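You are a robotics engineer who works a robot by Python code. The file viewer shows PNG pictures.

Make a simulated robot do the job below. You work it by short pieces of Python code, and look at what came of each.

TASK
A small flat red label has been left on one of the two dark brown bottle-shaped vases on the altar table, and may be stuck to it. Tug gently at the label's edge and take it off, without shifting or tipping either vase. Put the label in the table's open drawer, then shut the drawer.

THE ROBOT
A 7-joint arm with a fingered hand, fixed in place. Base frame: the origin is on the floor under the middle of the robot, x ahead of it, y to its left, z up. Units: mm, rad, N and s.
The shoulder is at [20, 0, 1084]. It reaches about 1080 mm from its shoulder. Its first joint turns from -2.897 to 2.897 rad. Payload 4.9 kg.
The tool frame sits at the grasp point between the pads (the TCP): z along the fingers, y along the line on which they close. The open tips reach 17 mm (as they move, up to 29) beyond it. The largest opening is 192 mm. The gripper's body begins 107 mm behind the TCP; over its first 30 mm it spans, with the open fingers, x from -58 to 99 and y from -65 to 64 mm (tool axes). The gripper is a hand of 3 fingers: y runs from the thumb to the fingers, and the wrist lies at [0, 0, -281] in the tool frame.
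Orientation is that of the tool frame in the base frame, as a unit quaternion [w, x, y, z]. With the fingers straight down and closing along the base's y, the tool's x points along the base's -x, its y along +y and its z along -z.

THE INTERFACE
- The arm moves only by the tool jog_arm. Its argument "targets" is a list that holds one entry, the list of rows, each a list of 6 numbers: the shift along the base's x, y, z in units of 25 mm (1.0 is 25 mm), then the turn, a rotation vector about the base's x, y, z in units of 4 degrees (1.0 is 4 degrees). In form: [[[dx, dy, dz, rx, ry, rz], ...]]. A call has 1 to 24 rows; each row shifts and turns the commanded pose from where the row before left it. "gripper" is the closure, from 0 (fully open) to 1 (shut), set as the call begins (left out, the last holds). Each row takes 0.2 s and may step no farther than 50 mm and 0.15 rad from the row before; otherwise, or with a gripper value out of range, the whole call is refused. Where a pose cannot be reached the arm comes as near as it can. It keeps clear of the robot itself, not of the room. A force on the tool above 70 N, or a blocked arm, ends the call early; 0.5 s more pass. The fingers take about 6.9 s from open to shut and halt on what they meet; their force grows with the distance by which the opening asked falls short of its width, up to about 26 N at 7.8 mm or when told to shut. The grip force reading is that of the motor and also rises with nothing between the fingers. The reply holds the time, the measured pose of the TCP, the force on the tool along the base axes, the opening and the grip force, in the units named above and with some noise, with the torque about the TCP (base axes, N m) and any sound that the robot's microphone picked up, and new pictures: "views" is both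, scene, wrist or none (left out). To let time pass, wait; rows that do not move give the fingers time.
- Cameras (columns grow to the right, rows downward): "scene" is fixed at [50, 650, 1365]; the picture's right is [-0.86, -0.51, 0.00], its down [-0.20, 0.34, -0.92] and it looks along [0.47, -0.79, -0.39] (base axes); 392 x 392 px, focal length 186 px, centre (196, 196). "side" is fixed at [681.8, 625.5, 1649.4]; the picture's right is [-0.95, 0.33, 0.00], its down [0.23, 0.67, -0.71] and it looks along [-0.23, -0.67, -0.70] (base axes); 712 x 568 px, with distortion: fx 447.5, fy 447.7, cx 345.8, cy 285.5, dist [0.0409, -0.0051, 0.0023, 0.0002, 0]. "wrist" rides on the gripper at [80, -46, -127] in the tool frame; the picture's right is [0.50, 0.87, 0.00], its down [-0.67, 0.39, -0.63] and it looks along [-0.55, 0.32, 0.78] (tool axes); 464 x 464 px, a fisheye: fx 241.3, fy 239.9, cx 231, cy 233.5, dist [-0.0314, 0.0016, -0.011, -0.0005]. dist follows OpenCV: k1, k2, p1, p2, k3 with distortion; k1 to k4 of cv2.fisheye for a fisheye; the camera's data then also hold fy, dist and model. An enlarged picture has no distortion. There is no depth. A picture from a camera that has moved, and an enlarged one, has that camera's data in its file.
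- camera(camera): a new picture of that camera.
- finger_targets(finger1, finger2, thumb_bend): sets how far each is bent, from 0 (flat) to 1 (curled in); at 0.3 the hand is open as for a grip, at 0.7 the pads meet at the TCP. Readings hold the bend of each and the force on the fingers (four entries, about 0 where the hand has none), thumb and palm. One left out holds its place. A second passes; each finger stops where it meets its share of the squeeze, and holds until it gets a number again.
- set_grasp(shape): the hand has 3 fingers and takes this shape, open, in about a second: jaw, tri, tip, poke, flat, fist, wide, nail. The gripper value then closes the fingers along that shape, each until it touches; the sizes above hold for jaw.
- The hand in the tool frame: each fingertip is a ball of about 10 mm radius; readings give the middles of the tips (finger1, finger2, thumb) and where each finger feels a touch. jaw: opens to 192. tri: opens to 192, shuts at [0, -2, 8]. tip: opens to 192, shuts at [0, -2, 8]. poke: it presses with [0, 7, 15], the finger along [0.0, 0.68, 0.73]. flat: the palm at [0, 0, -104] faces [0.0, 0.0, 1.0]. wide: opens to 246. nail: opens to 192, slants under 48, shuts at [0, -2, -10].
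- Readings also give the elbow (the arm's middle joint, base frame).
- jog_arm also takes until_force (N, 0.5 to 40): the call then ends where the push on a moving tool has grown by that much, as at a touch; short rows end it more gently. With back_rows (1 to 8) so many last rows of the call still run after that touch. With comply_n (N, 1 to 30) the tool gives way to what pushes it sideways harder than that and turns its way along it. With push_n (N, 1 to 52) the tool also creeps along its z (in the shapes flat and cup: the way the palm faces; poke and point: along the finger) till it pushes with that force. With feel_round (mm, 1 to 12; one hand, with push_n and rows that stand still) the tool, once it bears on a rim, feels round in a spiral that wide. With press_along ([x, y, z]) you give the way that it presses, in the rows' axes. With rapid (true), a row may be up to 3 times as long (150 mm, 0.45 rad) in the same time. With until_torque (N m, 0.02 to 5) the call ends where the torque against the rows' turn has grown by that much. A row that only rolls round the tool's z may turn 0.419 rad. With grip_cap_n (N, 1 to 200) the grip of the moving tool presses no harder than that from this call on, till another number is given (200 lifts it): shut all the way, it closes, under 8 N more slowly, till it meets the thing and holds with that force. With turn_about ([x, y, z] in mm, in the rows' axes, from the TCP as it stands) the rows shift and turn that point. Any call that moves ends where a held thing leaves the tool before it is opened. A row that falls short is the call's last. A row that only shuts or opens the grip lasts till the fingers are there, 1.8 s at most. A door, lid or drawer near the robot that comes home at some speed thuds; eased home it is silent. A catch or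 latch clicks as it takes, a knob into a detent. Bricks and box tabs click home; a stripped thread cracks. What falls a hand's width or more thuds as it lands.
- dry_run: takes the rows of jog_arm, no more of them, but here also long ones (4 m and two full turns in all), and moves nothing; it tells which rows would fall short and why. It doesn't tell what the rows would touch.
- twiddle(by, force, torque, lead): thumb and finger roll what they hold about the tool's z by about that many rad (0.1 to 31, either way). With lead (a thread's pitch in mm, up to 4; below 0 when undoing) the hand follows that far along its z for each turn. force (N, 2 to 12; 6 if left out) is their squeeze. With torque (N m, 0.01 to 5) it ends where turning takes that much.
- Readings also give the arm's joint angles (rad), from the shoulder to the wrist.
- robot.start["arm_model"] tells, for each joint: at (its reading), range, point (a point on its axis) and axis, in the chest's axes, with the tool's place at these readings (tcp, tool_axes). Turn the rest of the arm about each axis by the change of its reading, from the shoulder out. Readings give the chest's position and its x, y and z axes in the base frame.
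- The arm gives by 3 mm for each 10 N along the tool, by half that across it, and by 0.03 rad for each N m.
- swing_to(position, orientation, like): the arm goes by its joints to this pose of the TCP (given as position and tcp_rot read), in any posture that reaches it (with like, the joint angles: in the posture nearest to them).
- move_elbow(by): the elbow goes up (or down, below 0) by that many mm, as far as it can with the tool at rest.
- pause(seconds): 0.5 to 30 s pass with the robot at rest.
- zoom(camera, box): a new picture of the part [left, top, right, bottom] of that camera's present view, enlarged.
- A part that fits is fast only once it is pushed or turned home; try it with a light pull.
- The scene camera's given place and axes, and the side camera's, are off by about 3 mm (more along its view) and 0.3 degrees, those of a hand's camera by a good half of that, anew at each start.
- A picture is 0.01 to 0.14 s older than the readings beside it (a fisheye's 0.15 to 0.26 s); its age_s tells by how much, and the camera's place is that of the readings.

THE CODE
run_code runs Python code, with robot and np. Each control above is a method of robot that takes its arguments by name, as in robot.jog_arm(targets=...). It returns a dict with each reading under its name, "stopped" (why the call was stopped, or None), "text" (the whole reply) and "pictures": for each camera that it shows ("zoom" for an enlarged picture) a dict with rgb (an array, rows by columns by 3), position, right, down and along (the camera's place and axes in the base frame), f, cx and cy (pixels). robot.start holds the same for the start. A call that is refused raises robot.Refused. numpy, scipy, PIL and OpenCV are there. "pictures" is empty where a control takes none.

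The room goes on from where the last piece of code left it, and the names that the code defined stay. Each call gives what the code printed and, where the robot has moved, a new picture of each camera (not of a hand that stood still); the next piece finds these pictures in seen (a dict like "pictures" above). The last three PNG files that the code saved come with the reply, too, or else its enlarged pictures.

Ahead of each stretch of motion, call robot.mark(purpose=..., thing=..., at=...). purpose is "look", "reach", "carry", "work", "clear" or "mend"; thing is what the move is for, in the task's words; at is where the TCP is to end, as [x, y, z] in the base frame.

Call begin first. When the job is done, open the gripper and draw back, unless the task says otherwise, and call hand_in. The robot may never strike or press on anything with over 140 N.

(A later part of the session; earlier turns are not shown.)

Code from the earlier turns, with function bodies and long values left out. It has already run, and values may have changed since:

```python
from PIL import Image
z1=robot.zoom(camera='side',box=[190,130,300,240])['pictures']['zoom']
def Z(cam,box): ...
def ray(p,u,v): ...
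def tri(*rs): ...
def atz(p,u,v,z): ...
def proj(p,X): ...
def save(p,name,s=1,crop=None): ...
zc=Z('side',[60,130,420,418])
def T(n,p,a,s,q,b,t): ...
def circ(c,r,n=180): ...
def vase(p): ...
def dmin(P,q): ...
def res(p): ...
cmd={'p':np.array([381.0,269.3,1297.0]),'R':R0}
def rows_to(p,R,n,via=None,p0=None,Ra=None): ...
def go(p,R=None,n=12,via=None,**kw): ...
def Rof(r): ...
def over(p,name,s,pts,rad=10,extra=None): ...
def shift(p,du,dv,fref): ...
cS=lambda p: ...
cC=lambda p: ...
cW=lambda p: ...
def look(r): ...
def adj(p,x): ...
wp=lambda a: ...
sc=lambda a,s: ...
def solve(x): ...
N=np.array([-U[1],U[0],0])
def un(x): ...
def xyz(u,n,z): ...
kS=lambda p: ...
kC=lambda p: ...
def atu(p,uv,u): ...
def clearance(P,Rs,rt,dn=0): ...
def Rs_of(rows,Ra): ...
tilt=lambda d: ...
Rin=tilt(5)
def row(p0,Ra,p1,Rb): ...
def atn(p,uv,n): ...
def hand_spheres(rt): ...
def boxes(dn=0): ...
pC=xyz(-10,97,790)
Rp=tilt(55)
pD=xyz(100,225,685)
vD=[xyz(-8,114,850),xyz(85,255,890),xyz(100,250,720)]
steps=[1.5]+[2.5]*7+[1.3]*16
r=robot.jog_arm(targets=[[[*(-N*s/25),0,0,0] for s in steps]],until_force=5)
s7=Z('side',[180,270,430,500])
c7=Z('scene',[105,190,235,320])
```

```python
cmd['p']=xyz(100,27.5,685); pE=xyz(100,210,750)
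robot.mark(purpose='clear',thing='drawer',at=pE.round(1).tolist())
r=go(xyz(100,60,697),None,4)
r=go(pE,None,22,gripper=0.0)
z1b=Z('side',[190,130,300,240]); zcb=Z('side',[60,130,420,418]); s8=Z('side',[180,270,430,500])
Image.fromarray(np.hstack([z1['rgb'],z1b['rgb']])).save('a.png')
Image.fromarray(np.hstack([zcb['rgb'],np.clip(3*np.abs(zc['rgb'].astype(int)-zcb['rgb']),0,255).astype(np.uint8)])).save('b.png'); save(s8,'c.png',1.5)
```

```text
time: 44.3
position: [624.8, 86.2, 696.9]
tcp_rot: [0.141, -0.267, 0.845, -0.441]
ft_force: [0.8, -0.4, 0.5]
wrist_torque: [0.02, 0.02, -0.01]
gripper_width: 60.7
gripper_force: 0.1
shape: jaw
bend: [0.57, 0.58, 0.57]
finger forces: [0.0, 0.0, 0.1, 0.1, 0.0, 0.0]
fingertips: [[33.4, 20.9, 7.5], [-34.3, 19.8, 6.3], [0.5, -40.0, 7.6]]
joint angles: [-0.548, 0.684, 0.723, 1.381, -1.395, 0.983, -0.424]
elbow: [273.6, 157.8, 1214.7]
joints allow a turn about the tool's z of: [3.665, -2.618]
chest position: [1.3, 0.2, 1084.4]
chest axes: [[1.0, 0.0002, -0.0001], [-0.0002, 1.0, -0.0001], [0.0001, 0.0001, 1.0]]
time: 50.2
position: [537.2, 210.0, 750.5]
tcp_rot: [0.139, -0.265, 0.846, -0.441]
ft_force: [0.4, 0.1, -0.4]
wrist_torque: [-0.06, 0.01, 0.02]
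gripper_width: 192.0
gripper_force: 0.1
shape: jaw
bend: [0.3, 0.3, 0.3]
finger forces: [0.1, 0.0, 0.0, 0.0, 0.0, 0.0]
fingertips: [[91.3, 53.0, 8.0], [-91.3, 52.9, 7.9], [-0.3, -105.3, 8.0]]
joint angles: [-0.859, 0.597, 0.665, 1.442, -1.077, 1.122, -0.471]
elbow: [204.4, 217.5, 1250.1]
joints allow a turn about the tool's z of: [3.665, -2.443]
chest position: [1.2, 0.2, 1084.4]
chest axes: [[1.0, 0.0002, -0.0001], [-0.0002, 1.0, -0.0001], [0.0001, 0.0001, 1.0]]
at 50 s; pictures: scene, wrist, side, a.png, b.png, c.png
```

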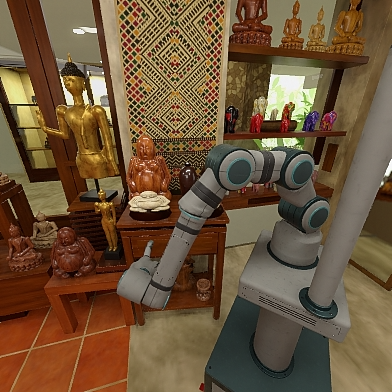

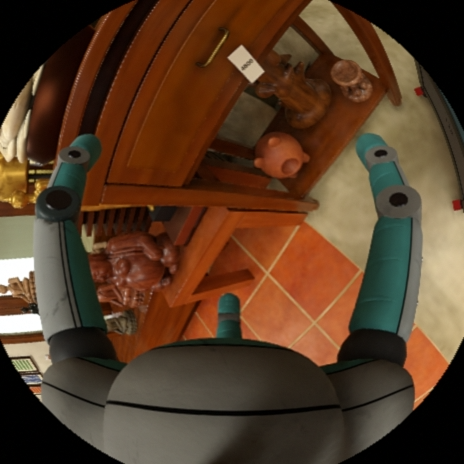

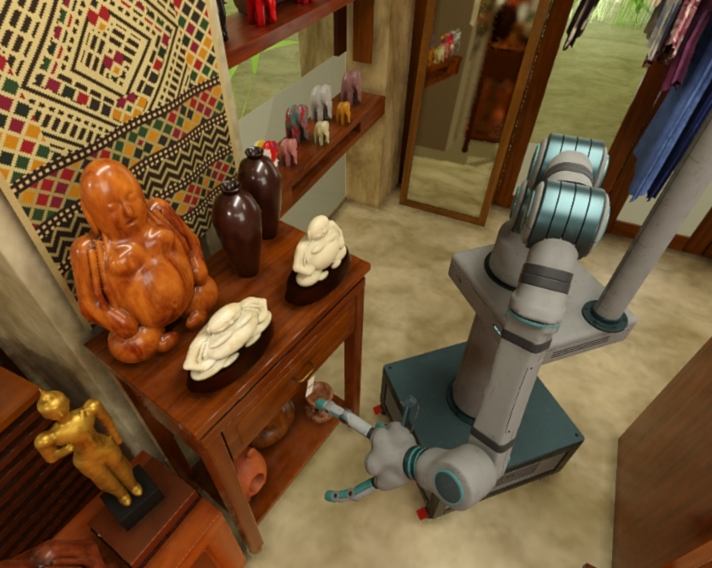

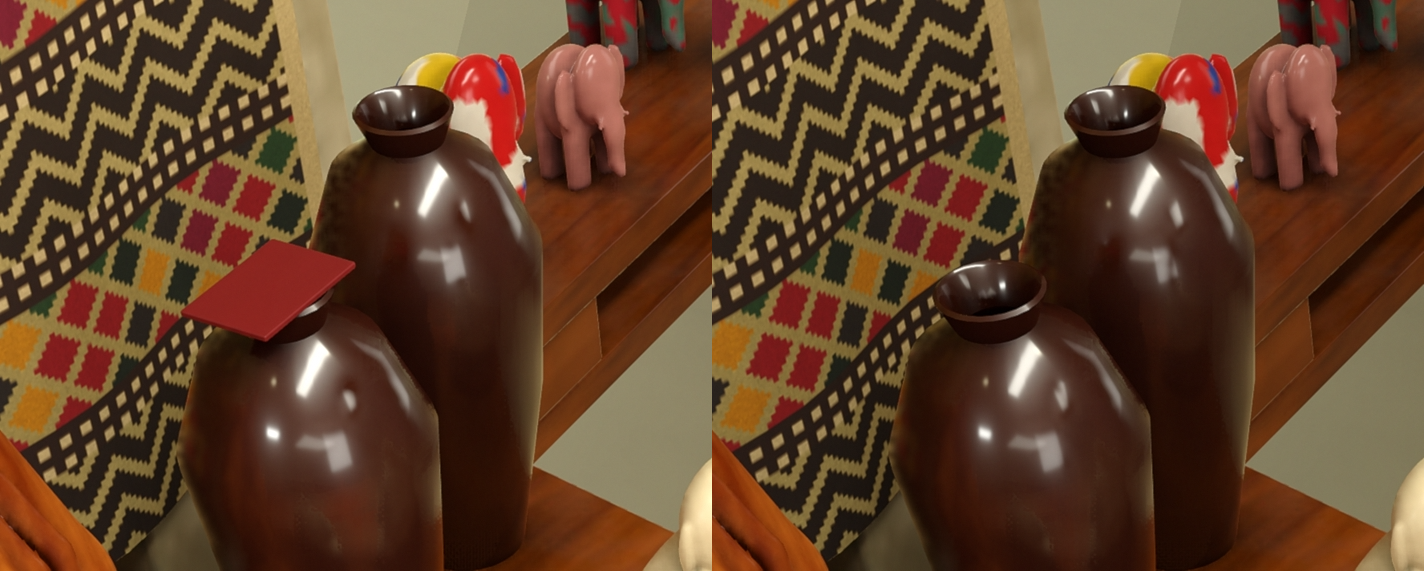

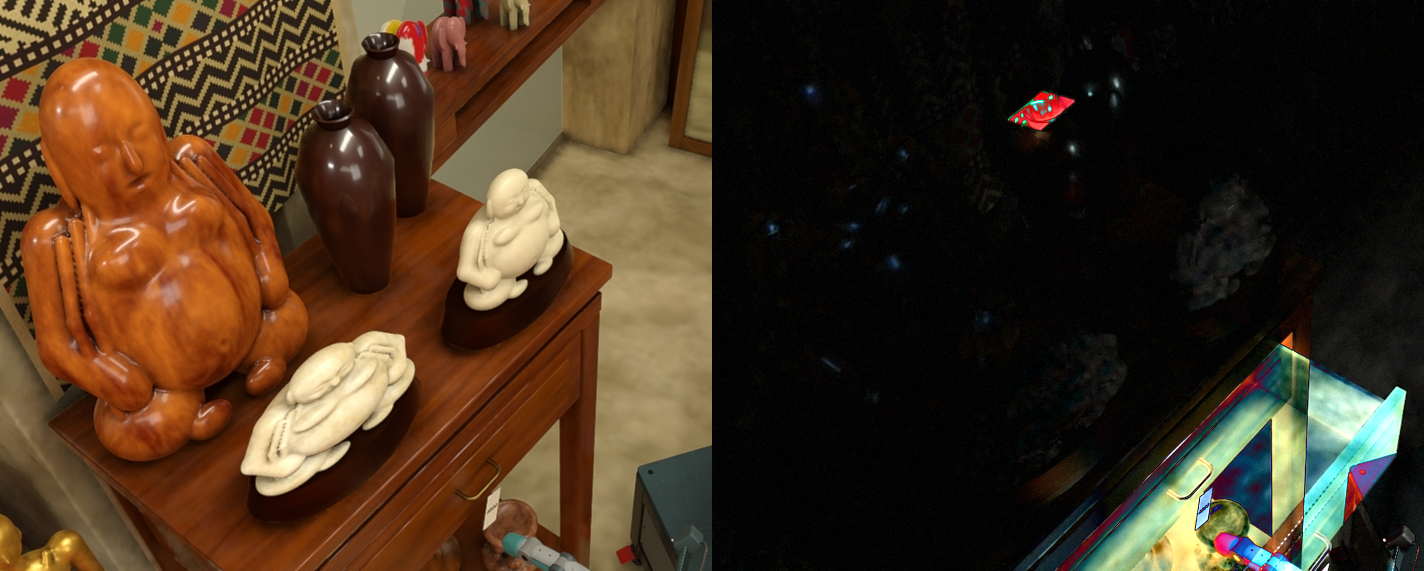

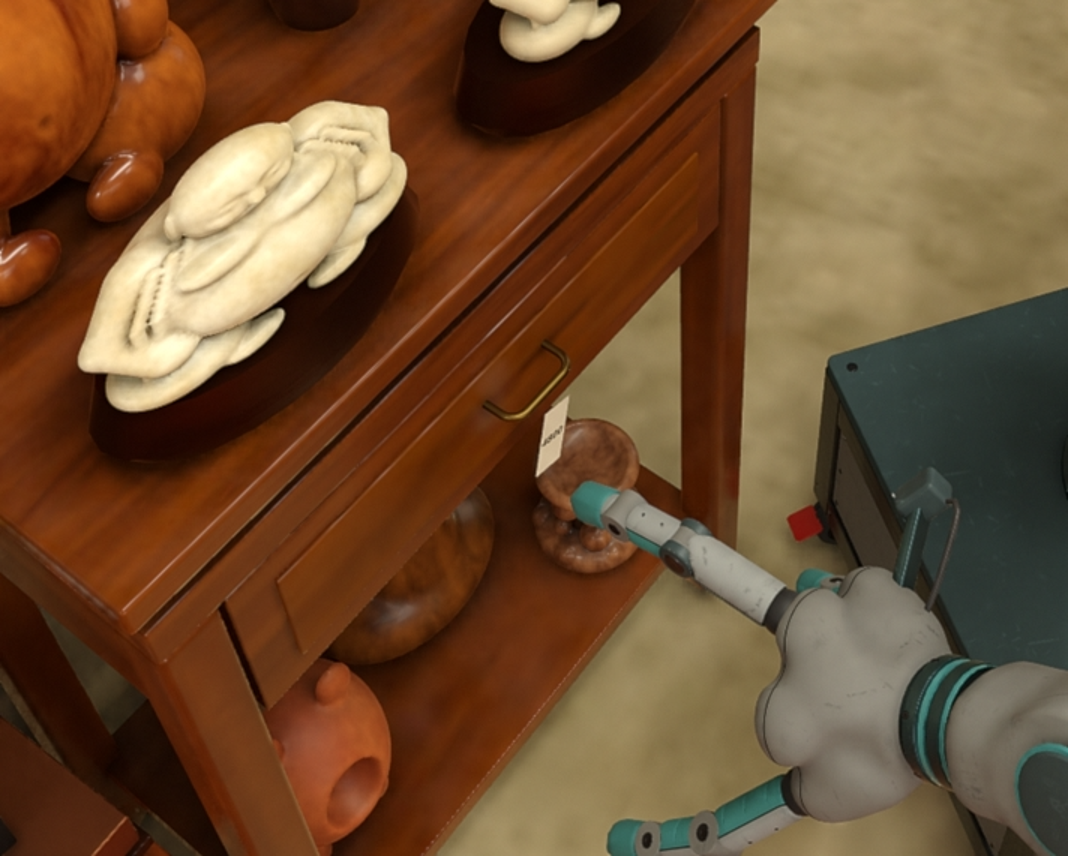

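Request:
hand_in()

```text
Handed in.
```

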